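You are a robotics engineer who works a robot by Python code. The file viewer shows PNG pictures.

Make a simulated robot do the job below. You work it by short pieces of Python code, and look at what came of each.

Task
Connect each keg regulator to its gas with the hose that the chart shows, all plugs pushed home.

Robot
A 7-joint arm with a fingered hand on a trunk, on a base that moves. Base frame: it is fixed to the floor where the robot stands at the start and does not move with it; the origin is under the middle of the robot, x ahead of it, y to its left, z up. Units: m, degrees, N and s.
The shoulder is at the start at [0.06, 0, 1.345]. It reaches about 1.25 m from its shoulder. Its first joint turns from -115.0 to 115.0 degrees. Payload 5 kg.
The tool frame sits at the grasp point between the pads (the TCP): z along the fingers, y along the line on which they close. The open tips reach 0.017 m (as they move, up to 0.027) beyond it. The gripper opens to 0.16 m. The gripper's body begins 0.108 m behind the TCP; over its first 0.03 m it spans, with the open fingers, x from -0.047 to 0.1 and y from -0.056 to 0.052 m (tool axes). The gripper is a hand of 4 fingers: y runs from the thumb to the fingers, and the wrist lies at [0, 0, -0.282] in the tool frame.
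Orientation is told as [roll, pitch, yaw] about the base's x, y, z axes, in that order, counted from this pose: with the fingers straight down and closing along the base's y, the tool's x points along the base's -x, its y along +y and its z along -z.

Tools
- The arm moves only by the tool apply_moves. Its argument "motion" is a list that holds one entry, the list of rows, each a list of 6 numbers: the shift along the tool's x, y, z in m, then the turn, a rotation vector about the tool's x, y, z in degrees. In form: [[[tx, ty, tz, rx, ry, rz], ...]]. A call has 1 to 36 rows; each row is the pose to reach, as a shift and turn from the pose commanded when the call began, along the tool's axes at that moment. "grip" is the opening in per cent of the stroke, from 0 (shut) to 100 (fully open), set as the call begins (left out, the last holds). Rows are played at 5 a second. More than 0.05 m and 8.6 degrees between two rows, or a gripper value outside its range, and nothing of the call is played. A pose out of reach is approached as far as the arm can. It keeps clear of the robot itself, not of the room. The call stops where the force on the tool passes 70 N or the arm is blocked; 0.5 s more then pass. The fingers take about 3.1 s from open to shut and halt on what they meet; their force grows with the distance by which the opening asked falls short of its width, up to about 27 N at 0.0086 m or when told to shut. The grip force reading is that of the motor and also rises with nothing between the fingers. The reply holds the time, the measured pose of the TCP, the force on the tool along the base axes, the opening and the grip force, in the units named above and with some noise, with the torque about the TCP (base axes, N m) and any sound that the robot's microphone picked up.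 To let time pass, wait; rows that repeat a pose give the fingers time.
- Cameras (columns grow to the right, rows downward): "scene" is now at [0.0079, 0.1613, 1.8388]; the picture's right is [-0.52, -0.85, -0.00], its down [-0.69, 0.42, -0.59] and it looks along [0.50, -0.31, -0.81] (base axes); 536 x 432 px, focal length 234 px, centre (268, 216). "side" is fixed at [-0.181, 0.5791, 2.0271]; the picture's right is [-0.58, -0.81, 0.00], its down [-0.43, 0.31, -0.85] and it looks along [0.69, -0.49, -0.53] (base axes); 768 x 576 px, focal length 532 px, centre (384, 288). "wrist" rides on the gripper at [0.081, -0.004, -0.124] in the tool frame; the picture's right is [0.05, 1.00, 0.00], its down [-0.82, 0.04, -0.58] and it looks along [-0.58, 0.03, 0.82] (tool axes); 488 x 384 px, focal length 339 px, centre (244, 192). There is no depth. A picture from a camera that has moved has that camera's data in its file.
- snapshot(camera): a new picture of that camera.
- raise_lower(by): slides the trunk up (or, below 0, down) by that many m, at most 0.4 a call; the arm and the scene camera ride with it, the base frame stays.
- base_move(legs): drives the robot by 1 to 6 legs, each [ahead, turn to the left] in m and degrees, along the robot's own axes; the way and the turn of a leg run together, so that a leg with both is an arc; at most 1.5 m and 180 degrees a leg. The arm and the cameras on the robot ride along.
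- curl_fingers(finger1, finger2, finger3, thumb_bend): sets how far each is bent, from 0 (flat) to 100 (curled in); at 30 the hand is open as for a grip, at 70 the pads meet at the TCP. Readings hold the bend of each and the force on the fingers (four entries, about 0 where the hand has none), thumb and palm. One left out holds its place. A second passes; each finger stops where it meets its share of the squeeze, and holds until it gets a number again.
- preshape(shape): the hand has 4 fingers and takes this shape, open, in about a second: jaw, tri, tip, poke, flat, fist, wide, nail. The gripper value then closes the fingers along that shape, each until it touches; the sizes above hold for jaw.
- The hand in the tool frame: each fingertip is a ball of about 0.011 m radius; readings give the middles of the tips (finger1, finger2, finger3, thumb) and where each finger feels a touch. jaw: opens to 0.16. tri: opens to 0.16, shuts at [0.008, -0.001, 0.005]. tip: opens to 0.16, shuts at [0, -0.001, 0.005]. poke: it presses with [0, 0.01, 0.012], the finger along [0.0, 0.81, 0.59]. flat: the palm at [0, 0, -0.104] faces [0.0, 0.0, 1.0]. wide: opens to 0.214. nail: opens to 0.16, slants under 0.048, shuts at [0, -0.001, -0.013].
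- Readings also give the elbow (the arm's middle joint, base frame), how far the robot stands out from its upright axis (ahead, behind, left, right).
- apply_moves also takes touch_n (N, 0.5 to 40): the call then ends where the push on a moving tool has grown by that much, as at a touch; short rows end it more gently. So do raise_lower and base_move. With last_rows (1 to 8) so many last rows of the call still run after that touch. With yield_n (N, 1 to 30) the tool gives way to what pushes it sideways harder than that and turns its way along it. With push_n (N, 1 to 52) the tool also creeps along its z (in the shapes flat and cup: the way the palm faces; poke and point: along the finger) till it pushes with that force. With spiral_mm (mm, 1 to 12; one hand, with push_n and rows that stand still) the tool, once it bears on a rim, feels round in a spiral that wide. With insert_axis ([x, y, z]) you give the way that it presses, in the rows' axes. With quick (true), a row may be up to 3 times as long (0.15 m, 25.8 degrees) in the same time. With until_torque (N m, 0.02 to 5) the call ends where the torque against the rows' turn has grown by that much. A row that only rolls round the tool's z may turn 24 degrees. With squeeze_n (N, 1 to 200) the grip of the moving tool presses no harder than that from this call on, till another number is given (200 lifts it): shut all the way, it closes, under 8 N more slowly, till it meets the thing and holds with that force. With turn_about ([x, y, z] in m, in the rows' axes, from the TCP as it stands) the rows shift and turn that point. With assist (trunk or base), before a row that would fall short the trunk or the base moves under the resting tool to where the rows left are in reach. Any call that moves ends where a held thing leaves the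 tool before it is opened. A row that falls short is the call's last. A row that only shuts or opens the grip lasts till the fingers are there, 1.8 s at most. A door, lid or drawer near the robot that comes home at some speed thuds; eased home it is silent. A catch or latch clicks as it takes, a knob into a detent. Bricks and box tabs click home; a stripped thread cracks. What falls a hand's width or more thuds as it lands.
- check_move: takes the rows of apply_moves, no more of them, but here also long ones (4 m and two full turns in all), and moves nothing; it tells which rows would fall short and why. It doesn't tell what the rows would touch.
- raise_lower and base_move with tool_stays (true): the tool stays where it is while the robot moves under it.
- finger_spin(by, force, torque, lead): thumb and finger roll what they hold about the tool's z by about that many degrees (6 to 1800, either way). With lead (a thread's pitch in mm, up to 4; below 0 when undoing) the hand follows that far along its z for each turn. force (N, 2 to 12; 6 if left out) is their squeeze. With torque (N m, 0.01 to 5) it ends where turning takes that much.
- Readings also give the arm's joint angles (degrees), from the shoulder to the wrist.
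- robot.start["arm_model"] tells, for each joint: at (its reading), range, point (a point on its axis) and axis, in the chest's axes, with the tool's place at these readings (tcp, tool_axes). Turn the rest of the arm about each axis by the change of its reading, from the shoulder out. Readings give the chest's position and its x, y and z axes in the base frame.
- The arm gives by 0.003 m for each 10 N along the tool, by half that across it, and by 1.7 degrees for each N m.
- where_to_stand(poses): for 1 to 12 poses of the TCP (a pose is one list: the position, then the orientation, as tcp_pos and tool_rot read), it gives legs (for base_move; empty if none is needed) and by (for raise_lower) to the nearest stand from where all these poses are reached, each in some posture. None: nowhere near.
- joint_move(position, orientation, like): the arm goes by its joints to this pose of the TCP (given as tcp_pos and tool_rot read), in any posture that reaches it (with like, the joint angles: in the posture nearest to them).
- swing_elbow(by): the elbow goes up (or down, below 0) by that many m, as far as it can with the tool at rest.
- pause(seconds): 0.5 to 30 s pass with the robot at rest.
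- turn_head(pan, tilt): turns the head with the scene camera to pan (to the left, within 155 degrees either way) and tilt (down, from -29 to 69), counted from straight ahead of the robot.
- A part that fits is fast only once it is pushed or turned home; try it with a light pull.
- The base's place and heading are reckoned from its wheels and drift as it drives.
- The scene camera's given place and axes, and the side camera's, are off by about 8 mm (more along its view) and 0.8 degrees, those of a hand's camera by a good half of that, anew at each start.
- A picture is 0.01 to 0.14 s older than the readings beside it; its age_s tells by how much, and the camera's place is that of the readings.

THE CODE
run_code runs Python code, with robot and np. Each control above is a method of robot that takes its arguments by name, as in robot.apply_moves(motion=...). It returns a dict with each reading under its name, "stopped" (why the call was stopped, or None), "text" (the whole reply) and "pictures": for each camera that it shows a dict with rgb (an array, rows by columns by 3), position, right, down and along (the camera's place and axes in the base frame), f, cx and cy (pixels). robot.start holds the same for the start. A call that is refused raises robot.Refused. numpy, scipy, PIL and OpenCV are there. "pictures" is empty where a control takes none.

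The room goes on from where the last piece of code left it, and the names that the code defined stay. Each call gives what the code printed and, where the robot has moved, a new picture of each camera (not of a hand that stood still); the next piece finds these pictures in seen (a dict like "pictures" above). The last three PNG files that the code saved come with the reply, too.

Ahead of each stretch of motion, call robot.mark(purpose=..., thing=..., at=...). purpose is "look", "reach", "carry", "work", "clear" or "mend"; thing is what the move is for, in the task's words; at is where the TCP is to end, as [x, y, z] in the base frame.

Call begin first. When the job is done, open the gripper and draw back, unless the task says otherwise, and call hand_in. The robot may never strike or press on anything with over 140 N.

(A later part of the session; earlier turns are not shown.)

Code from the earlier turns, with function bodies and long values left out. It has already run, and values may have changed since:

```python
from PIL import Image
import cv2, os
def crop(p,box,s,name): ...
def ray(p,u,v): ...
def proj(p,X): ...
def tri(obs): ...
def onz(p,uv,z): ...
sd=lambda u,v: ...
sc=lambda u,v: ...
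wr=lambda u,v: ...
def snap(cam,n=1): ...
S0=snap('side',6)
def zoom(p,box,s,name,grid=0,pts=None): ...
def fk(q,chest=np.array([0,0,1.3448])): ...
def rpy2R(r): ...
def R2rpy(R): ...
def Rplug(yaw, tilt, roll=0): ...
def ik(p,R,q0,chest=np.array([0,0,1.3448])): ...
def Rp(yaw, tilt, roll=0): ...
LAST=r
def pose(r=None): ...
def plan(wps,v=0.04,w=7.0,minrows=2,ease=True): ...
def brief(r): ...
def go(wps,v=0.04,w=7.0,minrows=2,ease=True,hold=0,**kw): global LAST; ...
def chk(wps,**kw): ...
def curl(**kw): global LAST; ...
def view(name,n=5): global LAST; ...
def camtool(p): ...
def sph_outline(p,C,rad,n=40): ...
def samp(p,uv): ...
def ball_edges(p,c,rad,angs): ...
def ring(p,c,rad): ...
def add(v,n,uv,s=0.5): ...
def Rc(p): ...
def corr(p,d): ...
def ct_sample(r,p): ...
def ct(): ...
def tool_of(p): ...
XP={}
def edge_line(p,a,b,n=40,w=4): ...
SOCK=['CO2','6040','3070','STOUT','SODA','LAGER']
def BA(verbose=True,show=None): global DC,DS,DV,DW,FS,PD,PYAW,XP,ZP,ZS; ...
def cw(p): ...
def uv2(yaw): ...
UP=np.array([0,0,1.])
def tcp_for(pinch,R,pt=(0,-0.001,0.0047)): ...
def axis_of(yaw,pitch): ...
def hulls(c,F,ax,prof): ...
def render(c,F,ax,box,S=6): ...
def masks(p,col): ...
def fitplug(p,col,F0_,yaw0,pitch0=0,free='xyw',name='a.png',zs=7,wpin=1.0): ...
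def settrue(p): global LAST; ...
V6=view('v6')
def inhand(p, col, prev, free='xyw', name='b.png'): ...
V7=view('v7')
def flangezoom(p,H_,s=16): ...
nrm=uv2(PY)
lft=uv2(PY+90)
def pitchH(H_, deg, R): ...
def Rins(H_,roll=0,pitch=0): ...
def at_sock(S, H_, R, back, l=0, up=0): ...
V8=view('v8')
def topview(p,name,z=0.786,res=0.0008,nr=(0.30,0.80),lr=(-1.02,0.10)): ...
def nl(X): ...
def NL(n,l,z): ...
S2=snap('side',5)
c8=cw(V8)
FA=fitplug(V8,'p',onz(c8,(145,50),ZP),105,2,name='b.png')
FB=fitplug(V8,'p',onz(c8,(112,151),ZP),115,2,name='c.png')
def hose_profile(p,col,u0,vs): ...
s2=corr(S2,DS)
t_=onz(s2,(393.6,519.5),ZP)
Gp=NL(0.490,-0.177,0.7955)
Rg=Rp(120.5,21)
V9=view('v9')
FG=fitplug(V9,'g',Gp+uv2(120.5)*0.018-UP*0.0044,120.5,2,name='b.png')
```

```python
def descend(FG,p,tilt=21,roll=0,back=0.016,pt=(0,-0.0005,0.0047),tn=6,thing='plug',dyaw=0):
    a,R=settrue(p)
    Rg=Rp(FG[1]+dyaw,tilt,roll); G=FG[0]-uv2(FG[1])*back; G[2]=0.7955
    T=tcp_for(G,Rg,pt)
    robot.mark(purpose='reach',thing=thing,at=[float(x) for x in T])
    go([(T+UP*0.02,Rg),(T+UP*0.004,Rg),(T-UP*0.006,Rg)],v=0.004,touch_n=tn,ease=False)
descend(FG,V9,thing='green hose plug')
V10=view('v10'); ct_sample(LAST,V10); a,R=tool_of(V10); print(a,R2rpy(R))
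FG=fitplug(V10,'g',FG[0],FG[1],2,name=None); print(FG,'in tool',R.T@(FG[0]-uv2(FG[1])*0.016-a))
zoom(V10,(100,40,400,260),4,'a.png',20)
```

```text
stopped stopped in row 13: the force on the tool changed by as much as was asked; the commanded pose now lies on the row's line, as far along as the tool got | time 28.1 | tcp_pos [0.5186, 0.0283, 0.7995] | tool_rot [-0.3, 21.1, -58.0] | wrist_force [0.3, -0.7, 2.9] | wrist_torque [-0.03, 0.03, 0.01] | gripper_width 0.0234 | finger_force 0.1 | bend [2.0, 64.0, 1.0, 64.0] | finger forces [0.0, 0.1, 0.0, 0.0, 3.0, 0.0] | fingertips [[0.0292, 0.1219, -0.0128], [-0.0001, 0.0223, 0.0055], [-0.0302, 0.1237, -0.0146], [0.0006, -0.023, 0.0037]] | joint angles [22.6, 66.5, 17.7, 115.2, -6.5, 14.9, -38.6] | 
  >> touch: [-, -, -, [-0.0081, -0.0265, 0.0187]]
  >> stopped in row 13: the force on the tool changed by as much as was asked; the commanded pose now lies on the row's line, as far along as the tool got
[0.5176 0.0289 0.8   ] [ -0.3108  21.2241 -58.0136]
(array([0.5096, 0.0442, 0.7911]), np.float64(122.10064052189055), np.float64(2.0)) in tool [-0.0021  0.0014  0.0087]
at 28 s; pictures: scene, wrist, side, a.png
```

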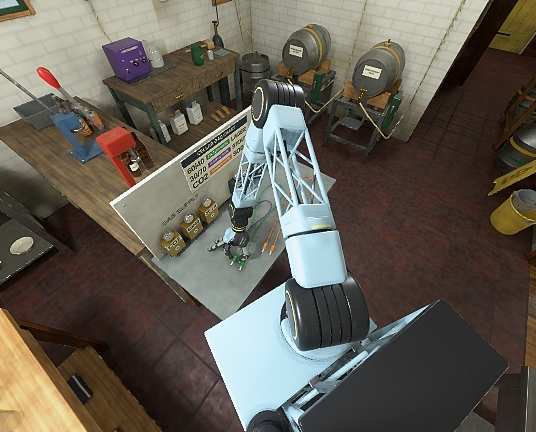

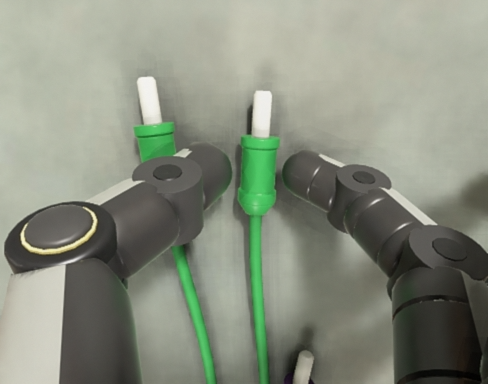

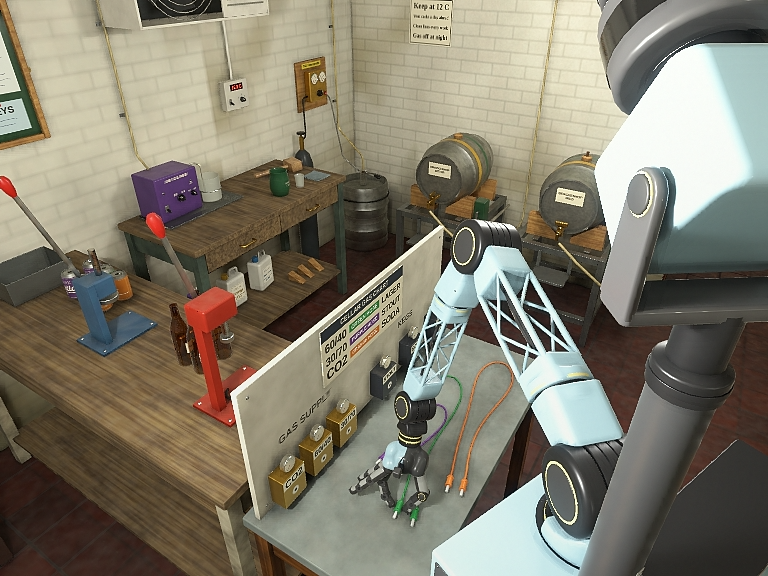

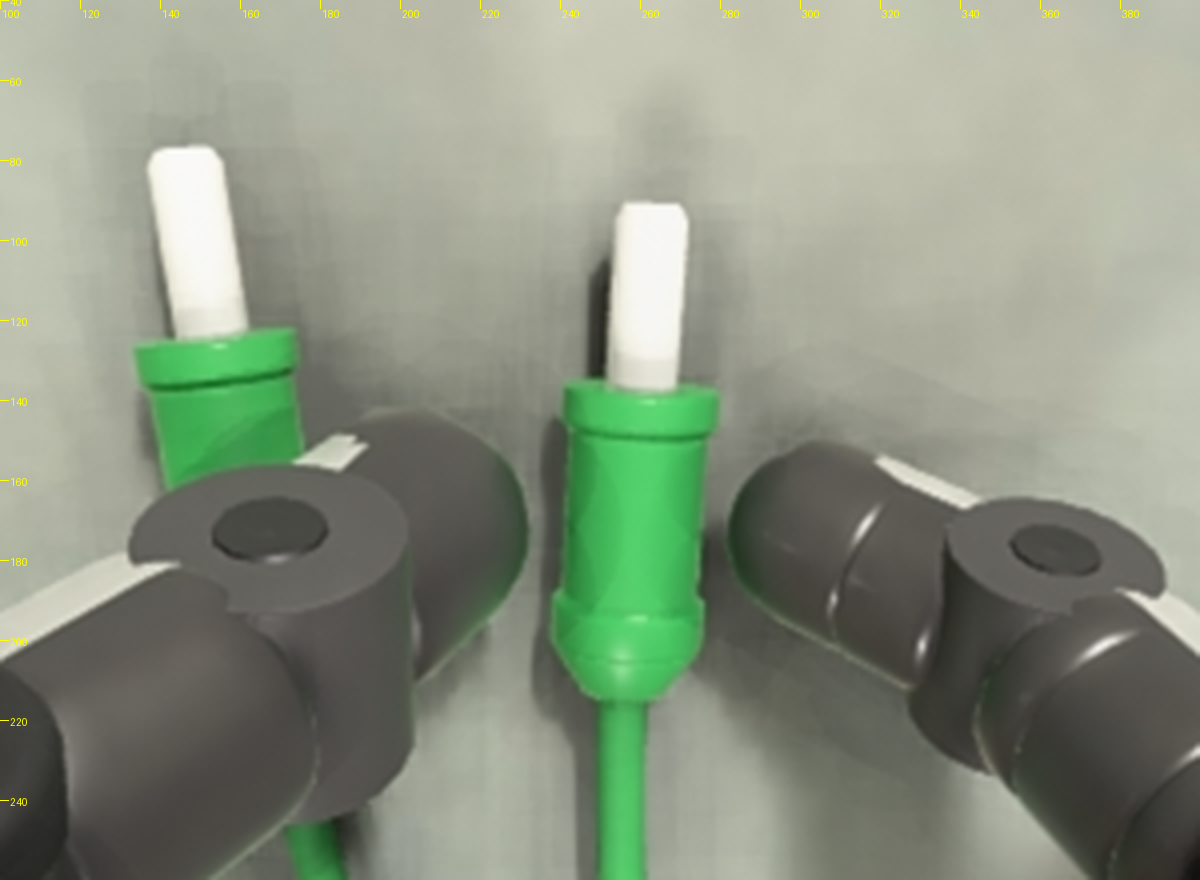

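```python
def still(n=4,**kw):
    global LAST
    LAST=robot.apply_moves(motion=[[[0,0,0,0,0,0]]*n],**kw); brief(LAST); return LAST
still(5,grip=0)
V11=view('v11'); ct_sample(LAST,V11); a,R=tool_of(V11); print(a,R2rpy(R))
FG=fitplug(V11,'g',FG[0],FG[1],2,name='b.png'); print(FG,'in tool',R.T@(FG[0]-uv2(FG[1])*0.016-a))
zoom(V11,(100,40,400,260),4,'a.png',20)
```

```text
stopped None | time 29.7 | tcp_pos [0.5186, 0.0293, 0.8022] | tool_rot [-0.3, 21.1, -58.0] | wrist_force [-0.3, 0.1, 2.5] | wrist_torque [-0.03, 0.02, 0.02] | gripper_width 0.0106 | finger_force 5.3 | bend [8.0, 67.0, 5.0, 68.0] | finger forces [0.1, 4.3, 0.0, 0.0, 5.7, 0.0] | fingertips [[0.0301, 0.1182, -0.0094], [-0.0005, 0.0166, 0.0061], [-0.0303, 0.1203, -0.01], [-0.0001, -0.0186, 0.0047]] | joint angles [22.6, 66.5, 17.7, 115.3, -6.5, 14.9, -38.6] | 
  >> mean force: [-0.36, -0.46, 2.05]
  >> touch: [-, [-0.0009, 0.0092, 0.0097], -, [-0.0024, -0.0106, 0.0114]]
[0.5188 0.0294 0.8011] [ -0.2787  21.1273 -58.003 ]
(array([0.51  , 0.0437, 0.7911]), np.float64(122.55407803681527), np.float64(2.0)) in tool [-0.0029  0.0003  0.0096]
at 30 s; pictures: scene, wrist, side, b.png, a.png
```

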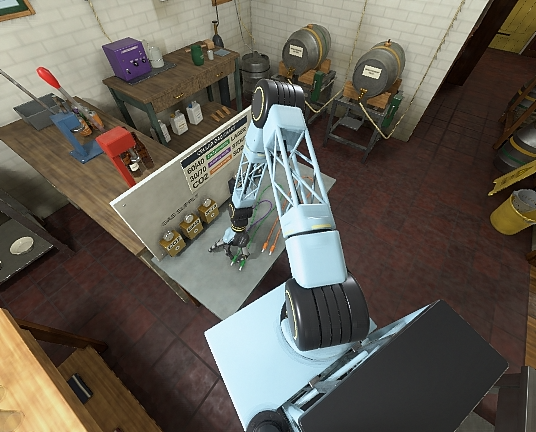

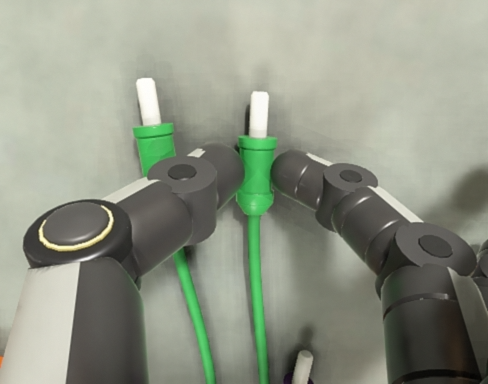

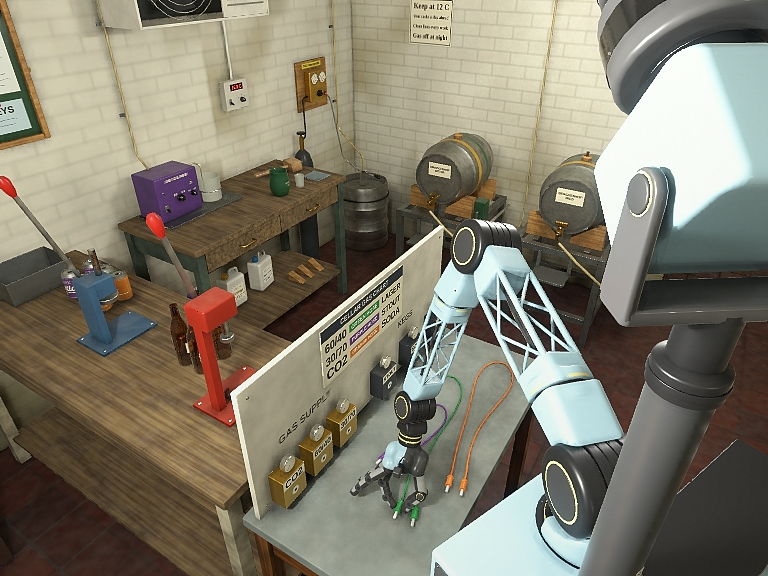

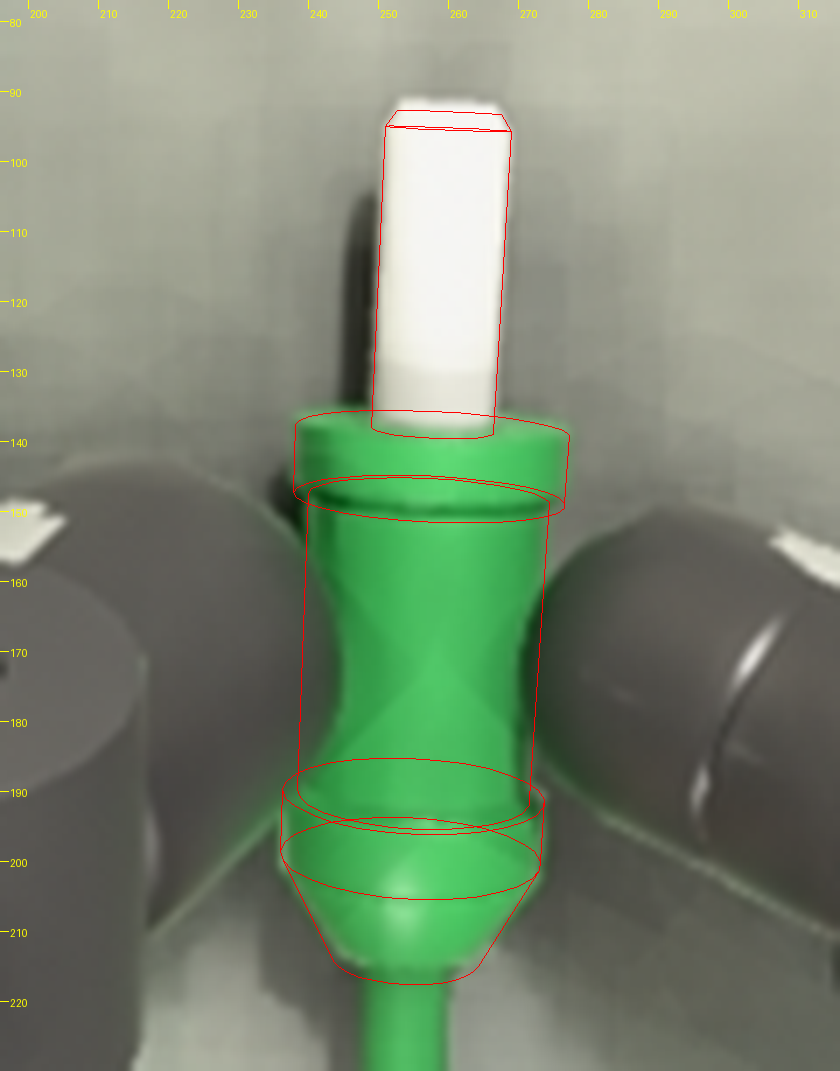

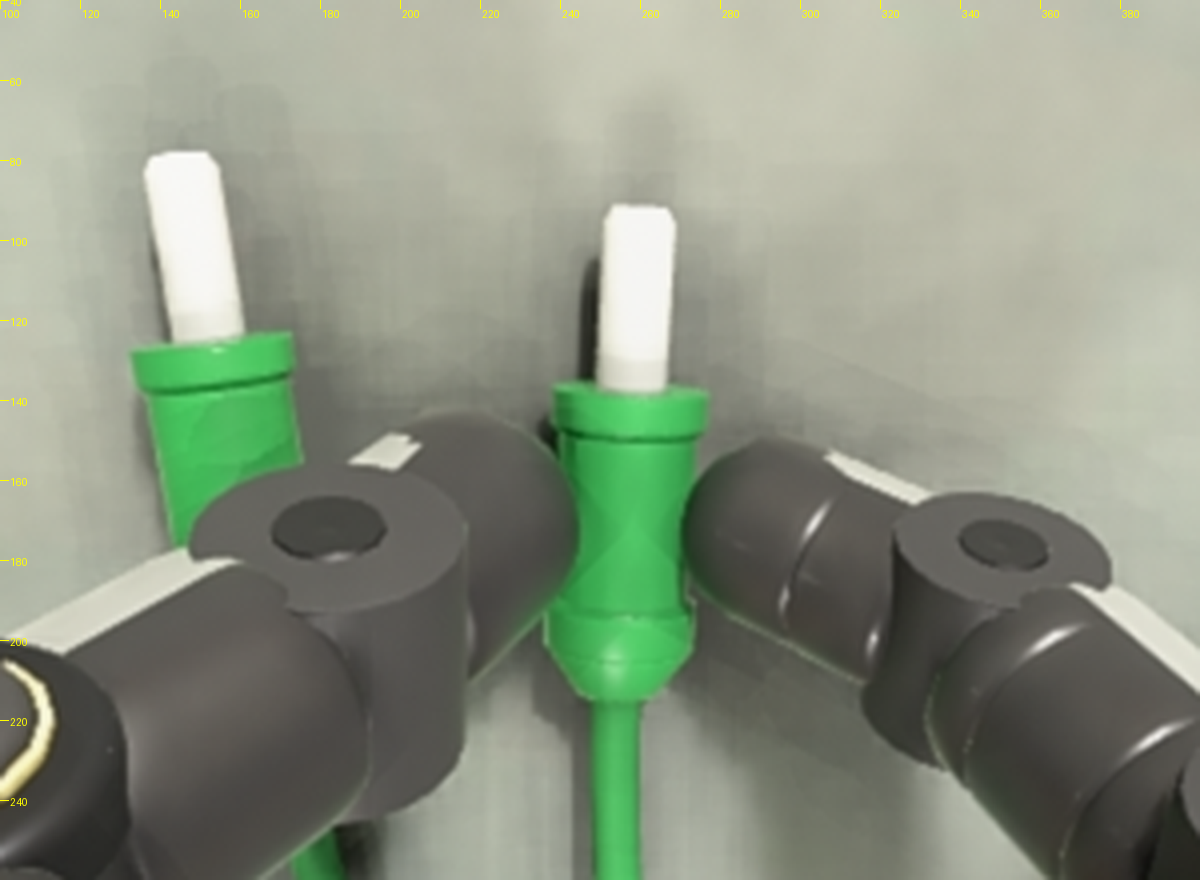

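```python
a,R=settrue(V11); rt=uv2(FG[1]-90)
robot.mark(purpose='mend',thing='green hose plug',at=[float(x) for x in a+rt*0.03])
go([(a+UP*0.004+rt*0.005,R),(a+UP*0.004+rt*0.025,R),(a+UP*0.001+rt*0.03,R)],v=0.007,ease=False)
a,R=pose()
go([(a+UP*0.001,R),(a+UP*0.01,R),(a+UP*0.055,R)],v=0.012,grip=17)
LAST=robot.preshape(shape='nail'); brief(LAST)
V12=view('v12')
zoom(V12,(0,0,488,384),2.5,'a.png',20)
```

```text
stopped None | time 31.1 | tcp_pos [0.5431, 0.0454, 0.8039] | tool_rot [-0.4, 21.2, -58.0] | wrist_force [-2.9, -0.5, 7.9] | wrist_torque [0.0, 0.03, 0.04] | gripper_width 0.0093 | finger_force 5.1 | bend [9.0, 69.0, 5.0, 68.0] | finger forces [0.1, 3.9, 0.1, 0.0, 9.2, 0.1] | fingertips [[0.03, 0.1158, -0.0085], [0.0001, 0.0143, 0.005], [-0.0303, 0.1203, -0.01], [0.0002, -0.0173, 0.004]] | joint angles [20.7, 66.7, 18.3, 112.2, -5.7, 17.4, -37.3] | 
  >> touch: [-, [-0.001, 0.0063, 0.0094], -, [-0.0021, -0.0082, 0.0089]]
stopped None | time 32.9 | tcp_pos [0.5435, 0.0466, 0.8564] | tool_rot [-0.2, 21.2, -58.0] | wrist_force [0.1, -0.4, 0.2] | wrist_torque [0.01, 0.03, 0.03] | gripper_width 0.026 | finger_force 0.1 | bend [1.0, 63.0, 1.0, 64.0] | finger forces [0.1, 0.1, 0.1, 0.1, 0.1, 0.0] | fingertips [[0.0305, 0.1247, -0.014], [0.0002, 0.0243, 0.0056], [-0.0297, 0.1246, -0.0152], [0.0003, -0.0267, 0.0045]] | joint angles [21.7, 60.6, 19.8, 115.7, -4.9, 19.8, -36.6] | 
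stopped None | time 33.8 | tcp_pos [0.5435, 0.0466, 0.8563] | tool_rot [-0.2, 21.2, -58.0] | wrist_force [-0.3, -0.2, 0.7] | wrist_torque [0.01, -0.01, 0.01] | gripper_width 0.1599 | finger_force 0.0 | bend [1.0, 31.0, 2.0, 30.0] | finger forces [0.0, 0.0, 0.0, 0.0, 0.1, 0.0] | fingertips [[0.0305, 0.1247, -0.014], [0.0004, 0.0894, 0.0072], [-0.0297, 0.1246, -0.0152], [0.0001, -0.0902, 0.0063]] | joint angles [21.7, 60.6, 19.8, 115.7, -5.0, 19.8, -36.6] |
at 34 s; pictures: scene, wrist, side, a.png
```

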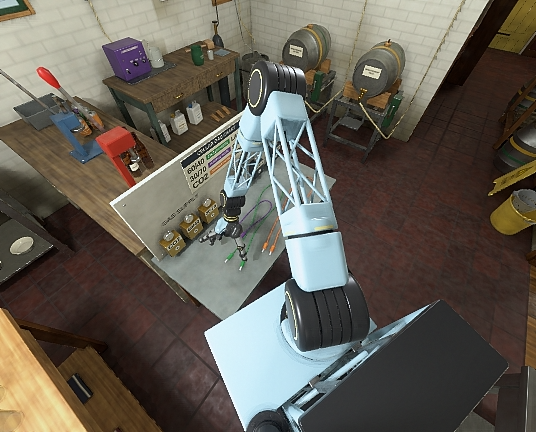

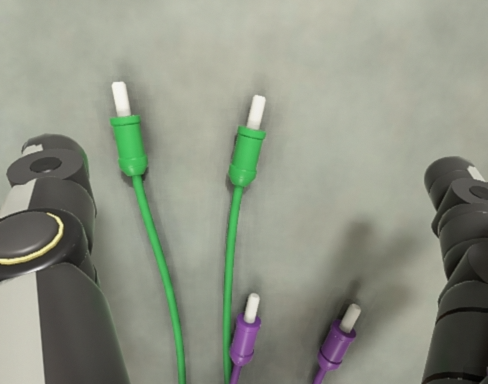

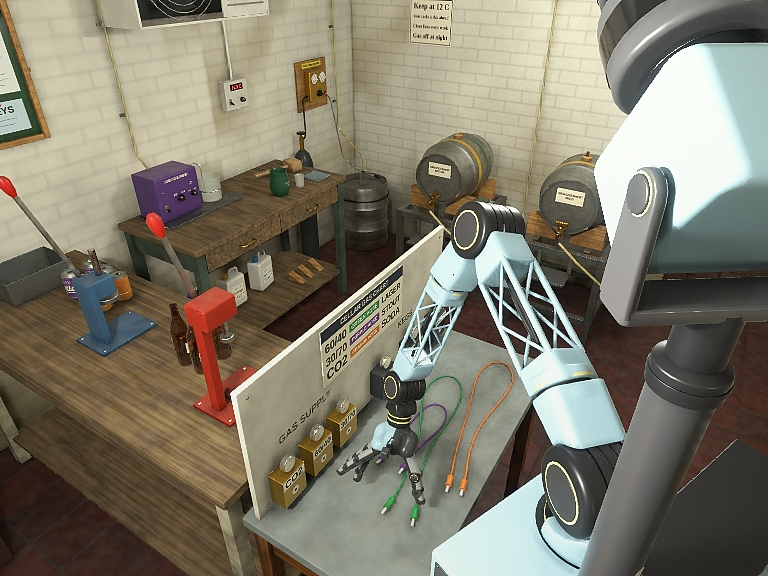

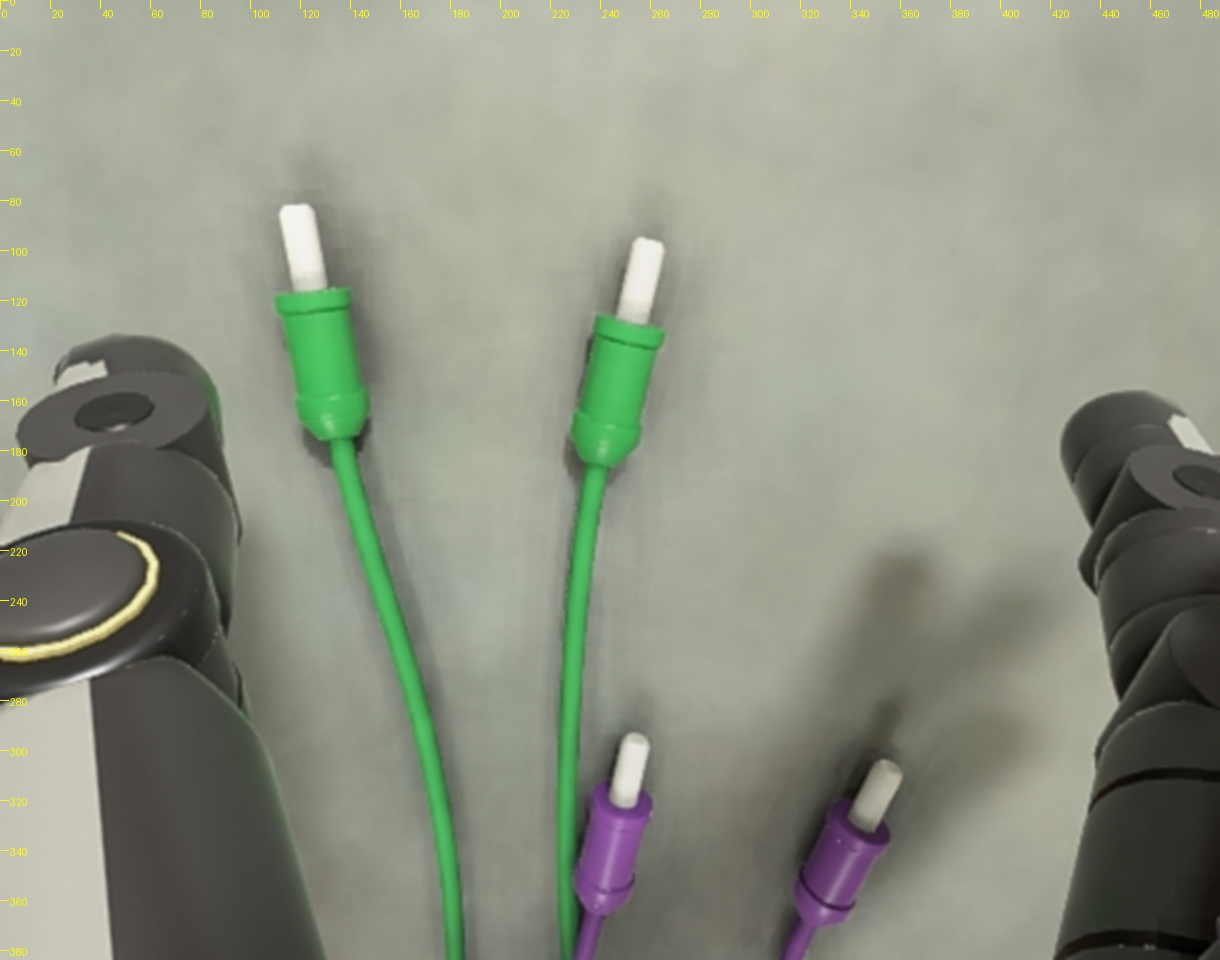

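```python
FG=fitplug(V12,'g',onz(cw(V12),(251,129),ZP),112,2,name=None); print(FG,nl(FG[0]))
settrue(V12)
Rg=Rp(FG[1],21); G=FG[0]-uv2(FG[1])*0.016
NP=(0,-0.001,-0.013)
T=tcp_for(G+UP*0.042,Rg,NP)
robot.mark(purpose='reach',thing='green hose plug',at=[float(x) for x in T])
go([(T,Rg)],minrows=13,grip=17,ease=False)
V13=view('v13'); ct_sample(LAST,V13); S3=snap('side',4)
zoom(V13,(0,40,488,340),3,'a.png',20)
zoom(S3,(340,420,450,540),8,'b.png',20)
```

```text
(array([0.5346, 0.0613, 0.7911]), np.float64(112.29716946939574), np.float64(2.0)) [ 0.5171 -0.1487  0.7911]
stopped None | time 36.9 | tcp_pos [0.5387, 0.0485, 0.8215] | tool_rot [0.0, 21.0, -67.3] | wrist_force [-1.0, 0.8, 0.1] | wrist_torque [0.01, -0.04, -0.02] | gripper_width 0.0281 | finger_force 0.1 | bend [4.0, 70.0, 3.0, 52.0] | finger forces [0.1, 0.0, 0.0, 0.1, 0.0, 0.0] | fingertips [[0.0305, 0.1221, -0.0124], [-0.0004, 0.0221, -0.0128], [-0.0298, 0.1225, -0.0138], [0.0001, -0.0279, -0.0143]] | joint angles [22.7, 64.5, 19.4, 116.2, -1.7, 13.0, -33.1] |
at 37 s; pictures: scene, wrist, side, a.png, b.png
```

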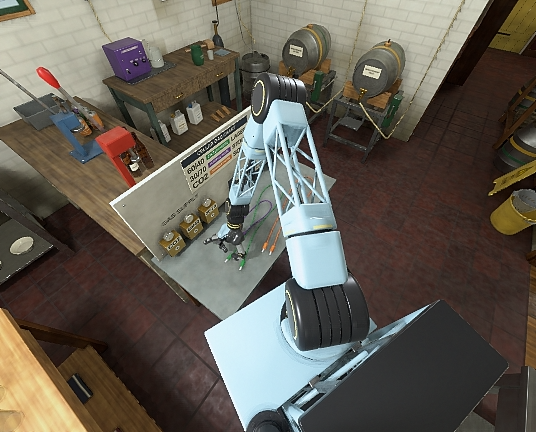

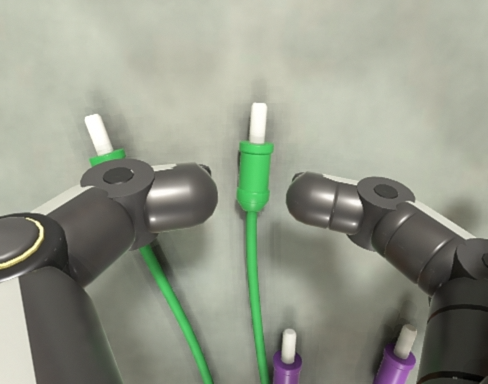

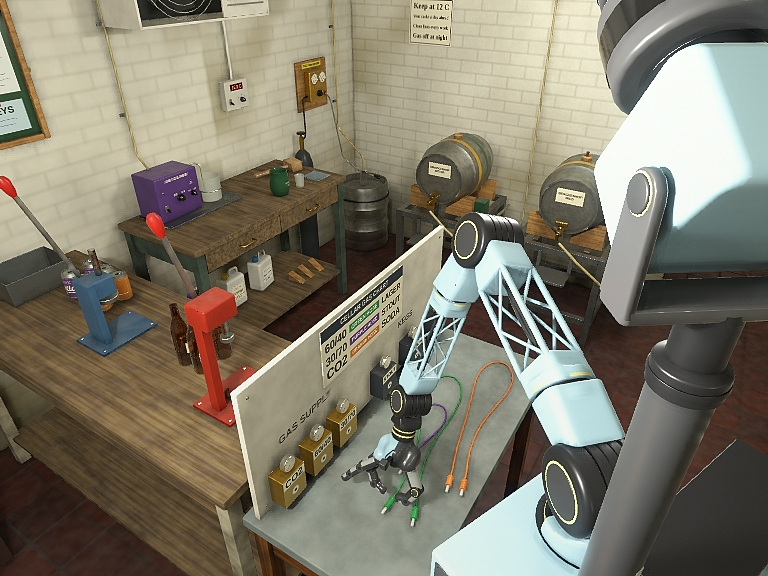

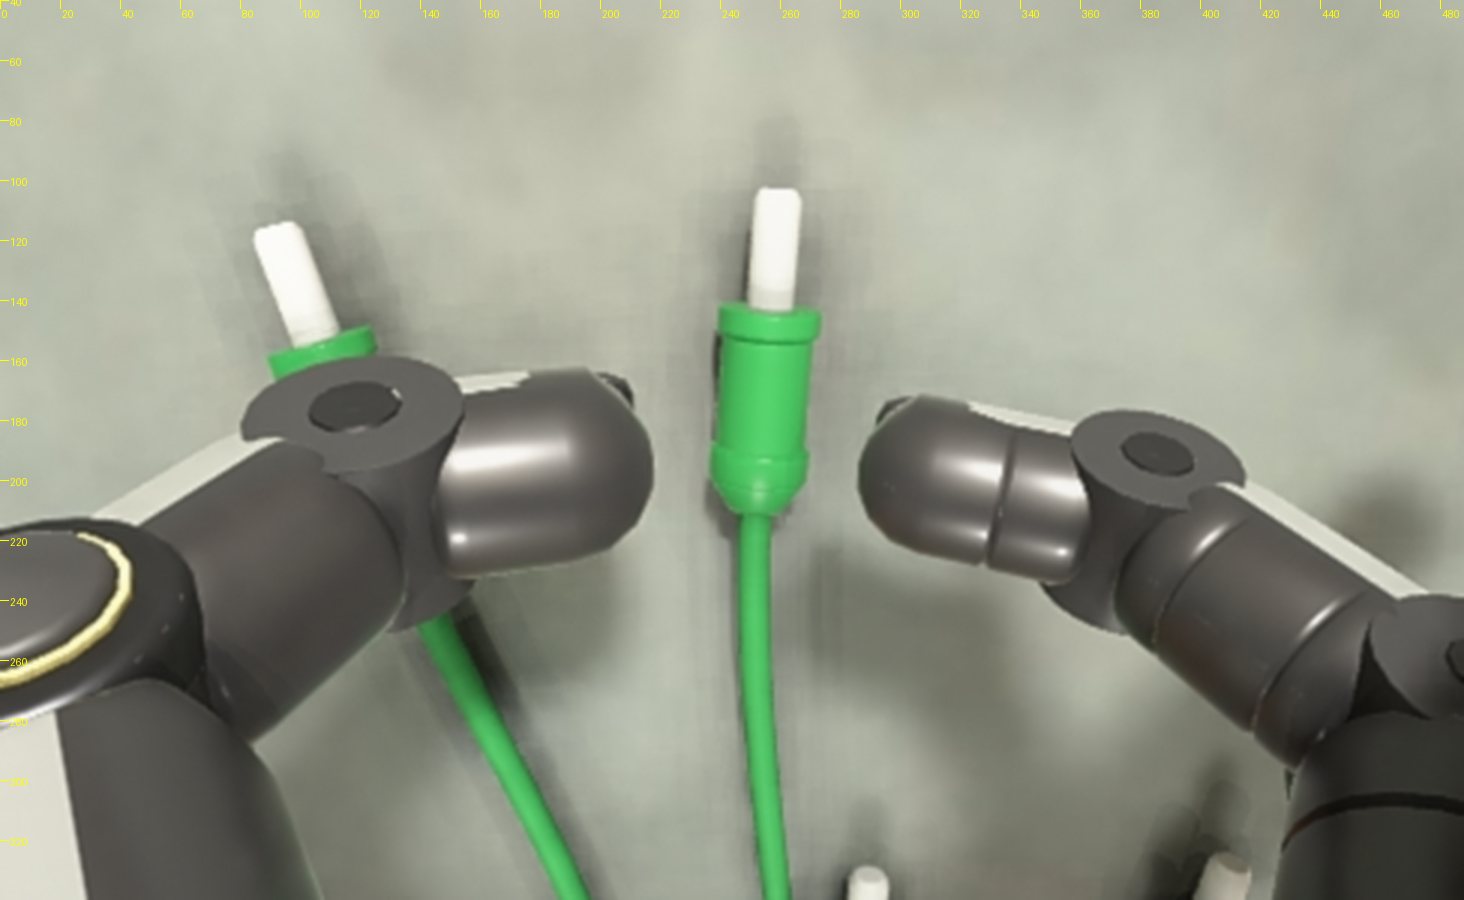

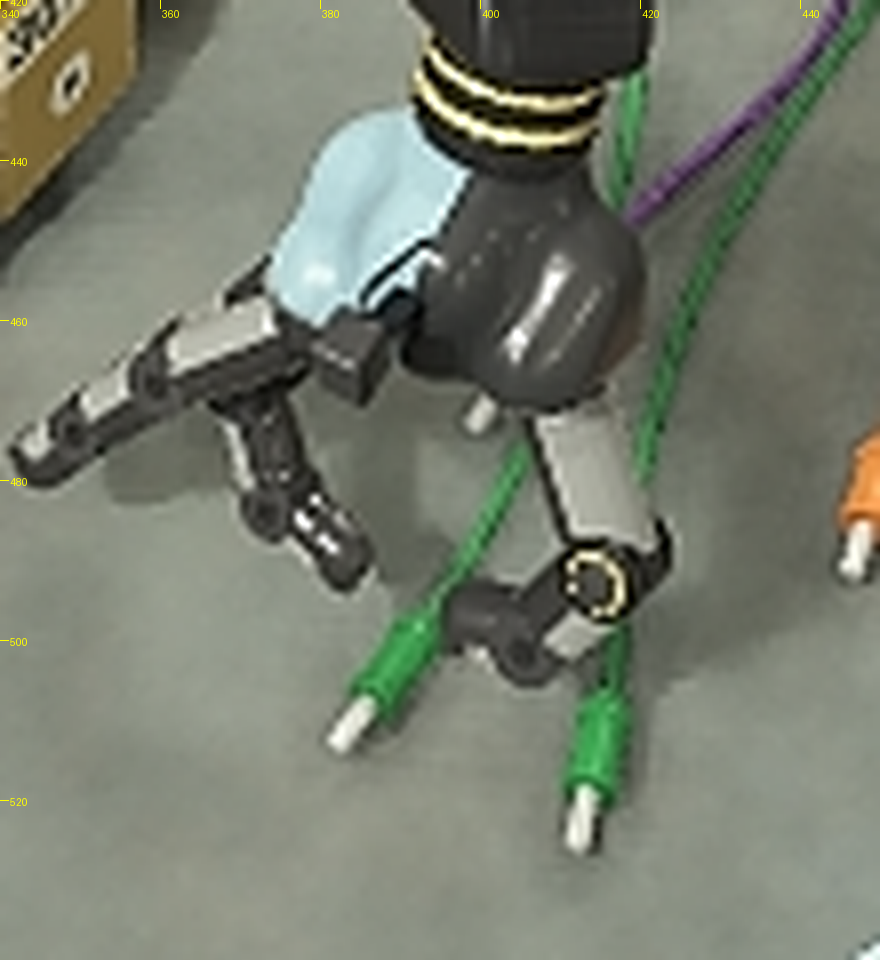

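```python
FG=fitplug(V13,'g',FG[0],FG[1],2,name=None); print(FG)
def descend_nail(FG,p,back=0.016,y=-0.0045,tilt=0,thing='plug',grip=15,roll=0,dyaw=0,tn=4):
    a,R=settrue(p)
    Rg=Rp(FG[1]+dyaw,tilt,roll); G=FG[0]-uv2(FG[1])*back; G[2]=0.7925
    T=tcp_for(G,Rg,(0,y,-0.0135))
    robot.mark(purpose='reach',thing=thing,at=[float(x) for x in T])
    go([(T+UP*0.024,Rg)],v=0.01,w=5,grip=grip,minrows=2)
    go([(T-UP*0.008,Rg)],v=0.004,touch_n=tn,ease=False)
descend_nail(FG,V13,thing='green hose plug')
V14=view('v14'); ct_sample(LAST,V14); a,R=tool_of(V14); print(a,R2rpy(R))
FG=fitplug(V14,'g',FG[0],FG[1],2,name='b.png'); print(FG,'in tool',R.T@(FG[0]-uv2(FG[1])*0.016-a))
zoom(V14,(0,40,488,340),3,'a.png',20)
```

```text
(array([0.5363, 0.0595, 0.7911]), np.float64(112.04143234527356), np.float64(2.0))
stopped None | time 38.8 | tcp_pos [0.5475, 0.0452, 0.8047] | tool_rot [0.2, 0.0, -68.0] | wrist_force [0.1, -0.4, 0.2] | wrist_torque [0.01, 0.05, -0.01] | gripper_width 0.0234 | finger_force 0.0 | bend [1.0, 70.0, 1.0, 54.0] | finger forces [0.0, 0.0, 0.0, 0.0, 0.1, 0.0] | fingertips [[0.03, 0.126, -0.0147], [0.0002, 0.0223, -0.0123], [-0.0304, 0.1248, -0.0155], [-0.0003, -0.0252, -0.0145]] | joint angles [-5.2, 61.2, 0.2, 120.5, 4.9, -1.9, -21.4] | 
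stopped stopped in row 8: the force on the tool changed by as much as was asked; the commanded pose now lies on the row's line, as far along as the tool got | time 40.9 | tcp_pos [0.5451, 0.0459, 0.779] | tool_rot [0.1, -0.1, -67.9] | wrist_force [-0.2, -0.5, 1.9] | wrist_torque [-0.01, 0.02, -0.01] | gripper_width 0.0237 | finger_force 0.1 | bend [1.0, 70.0, 1.0, 55.0] | finger forces [0.0, 0.6, 0.1, 0.0, 0.9, 0.0] | fingertips [[0.03, 0.126, -0.0147], [0.0002, 0.0223, -0.0123], [-0.0304, 0.1248, -0.0155], [-0.0003, -0.0252, -0.0145]] | joint angles [-5.3, 64.2, 0.2, 118.7, 4.8, -3.1, -21.3] | 
  >> touch: [-, [0.0002, 0.0186, -0.0002], -, [0.0003, -0.0251, -0.0014]]
  >> stopped in row 8: the force on the tool changed by as much as was asked; the commanded pose now lies on the row's line, as far along as the tool got
[0.5465 0.0458 0.7787] [ -0.086   -0.0277 -68.0414]
(array([0.5382, 0.0599, 0.7911]), np.float64(110.39954261659095), np.float64(2.0)) in tool [ 0.0002 -0.0029 -0.0124]
at 41 s; pictures: scene, wrist, side, b.png, a.png
```

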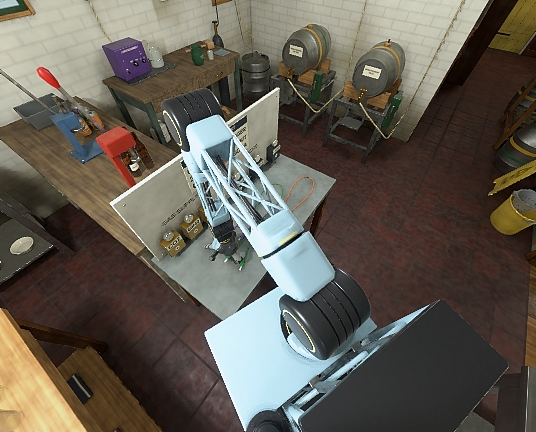

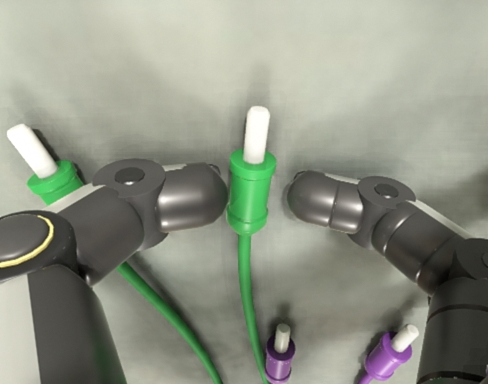

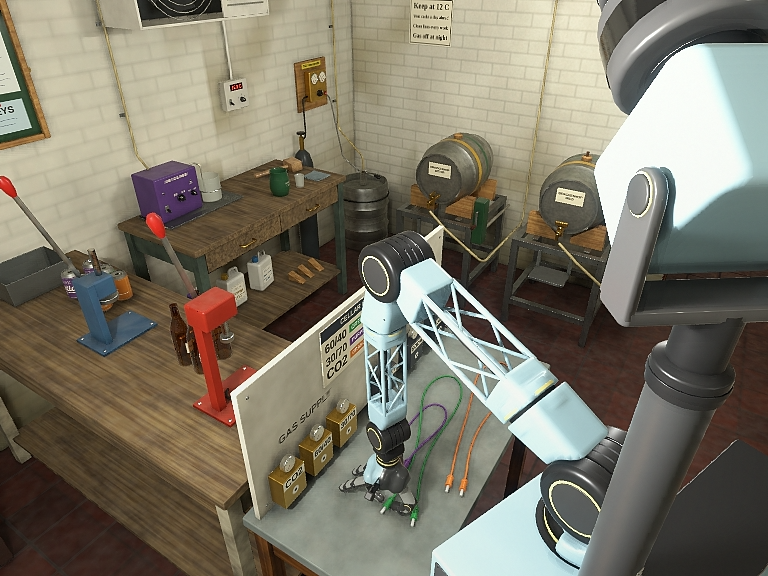

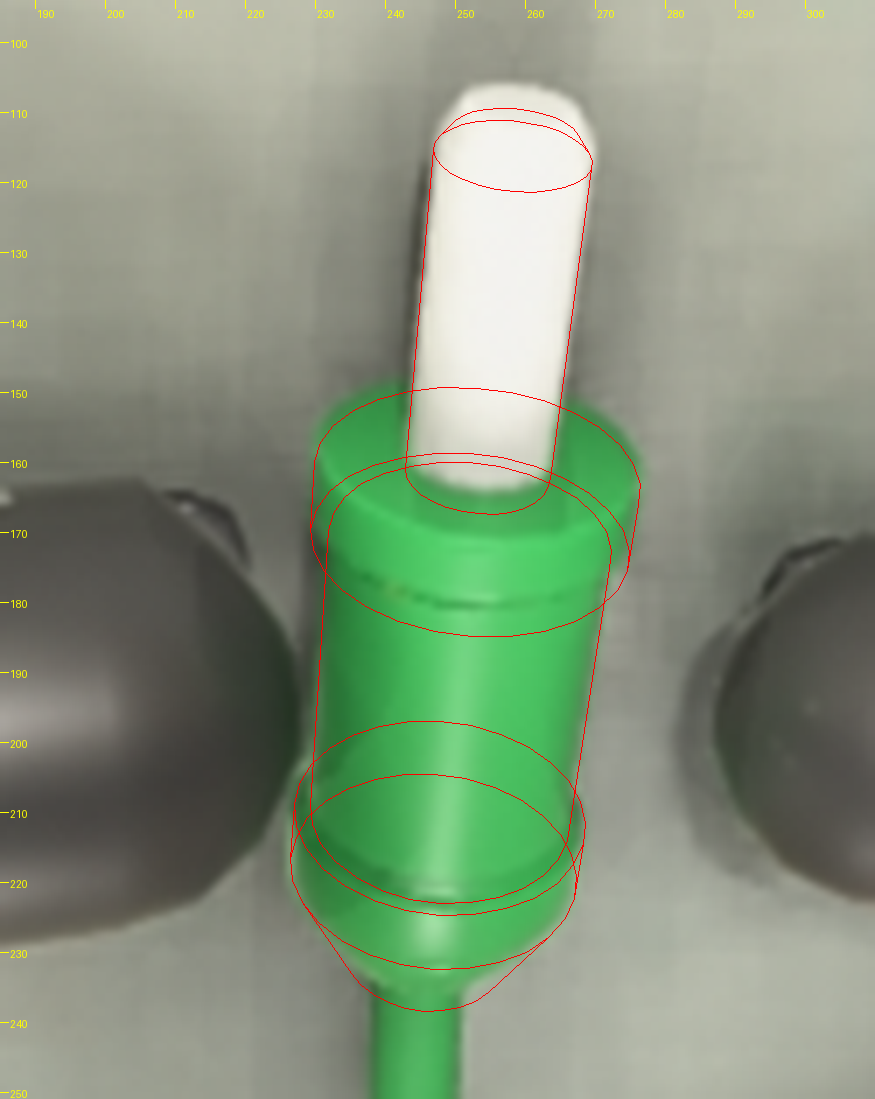

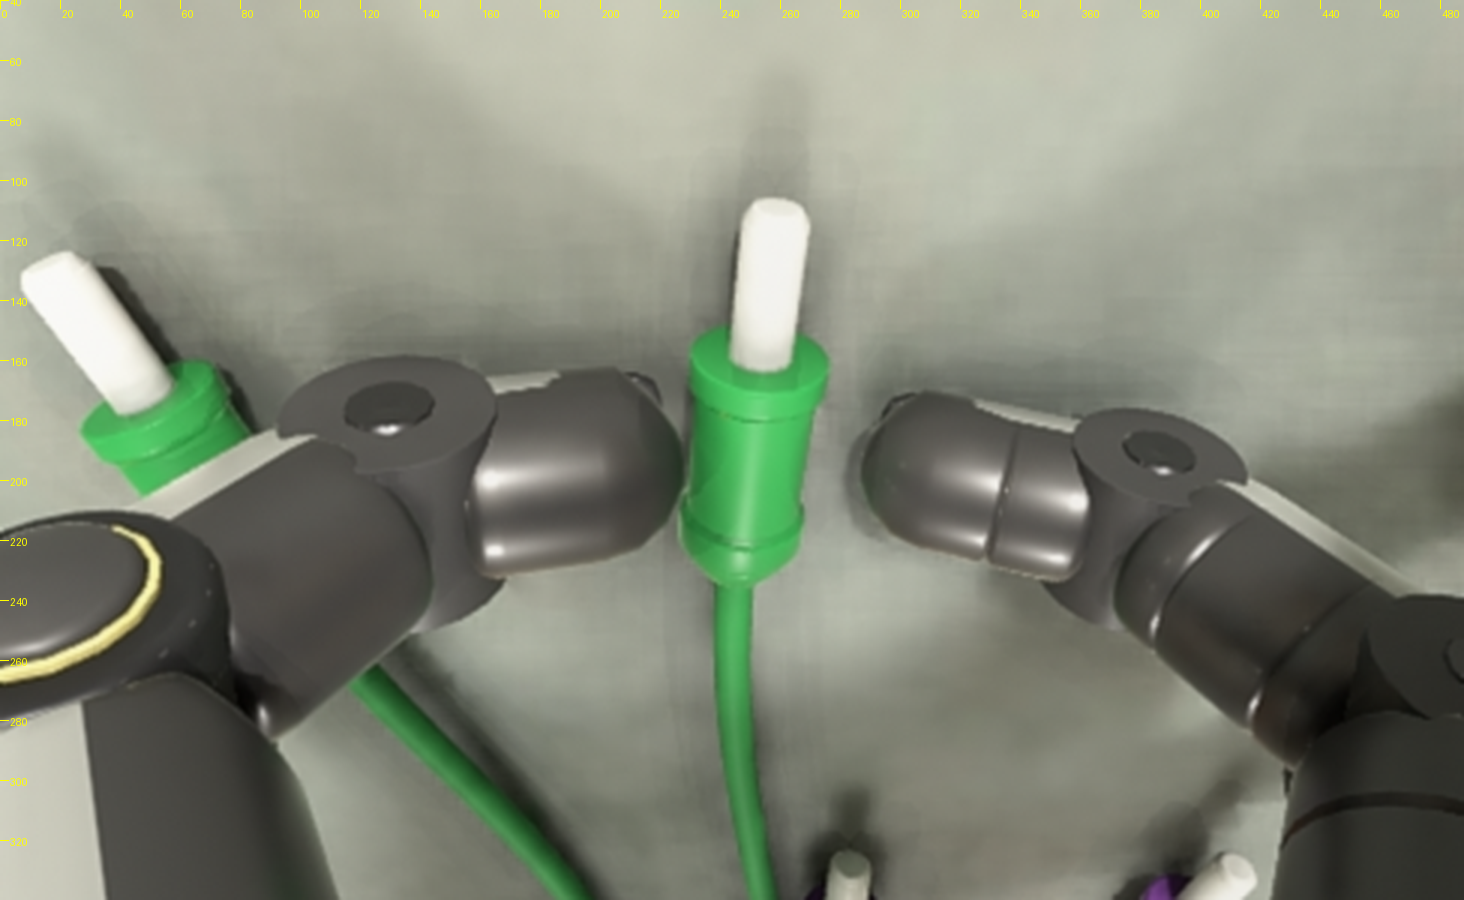

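```python
robot.mark(purpose='reach',thing='green hose plug',at=[0.5465,0.0458,0.7787])
still(7,grip=0,push_n=3)
V15=view('v15'); ct_sample(LAST,V15); a,R=tool_of(V15); print(a,R2rpy(R))
zoom(V15,(140,80,380,280),5,'a.png',20)
```

```text
stopped None | time 43.8 | tcp_pos [0.5499, 0.047, 0.7833] | tool_rot [1.3, -0.1, -68.0] | wrist_force [2.1, 1.9, 6.5] | wrist_torque [0.27, -0.74, 0.02] | gripper_width 0.0114 | finger_force 27.5 | bend [16.0, 73.0, 15.0, 58.0] | finger forces [3.5, 22.4, 3.4, 0.1, 22.5, 0.0] | fingertips [[0.0304, 0.1093, -0.0025], [-0.0002, 0.0149, -0.0134], [-0.03, 0.109, -0.0036], [0.0001, -0.0188, -0.0151]] | joint angles [-4.7, 63.7, 0.7, 119.4, 4.5, -4.4, -21.5] | 
  >> mean force: [2.23, 1.05, 6.09]
  >> touch: [[0.0294, 0.1094, 0.0049], [0.0002, 0.0085, -0.012], [-0.03, 0.1089, 0.0052], [-0.0004, -0.0088, -0.0128]]
[0.5493 0.0469 0.7824] [  1.3096  -0.0978 -67.9646]
at 44 s; pictures: scene, wrist, side, a.png
```

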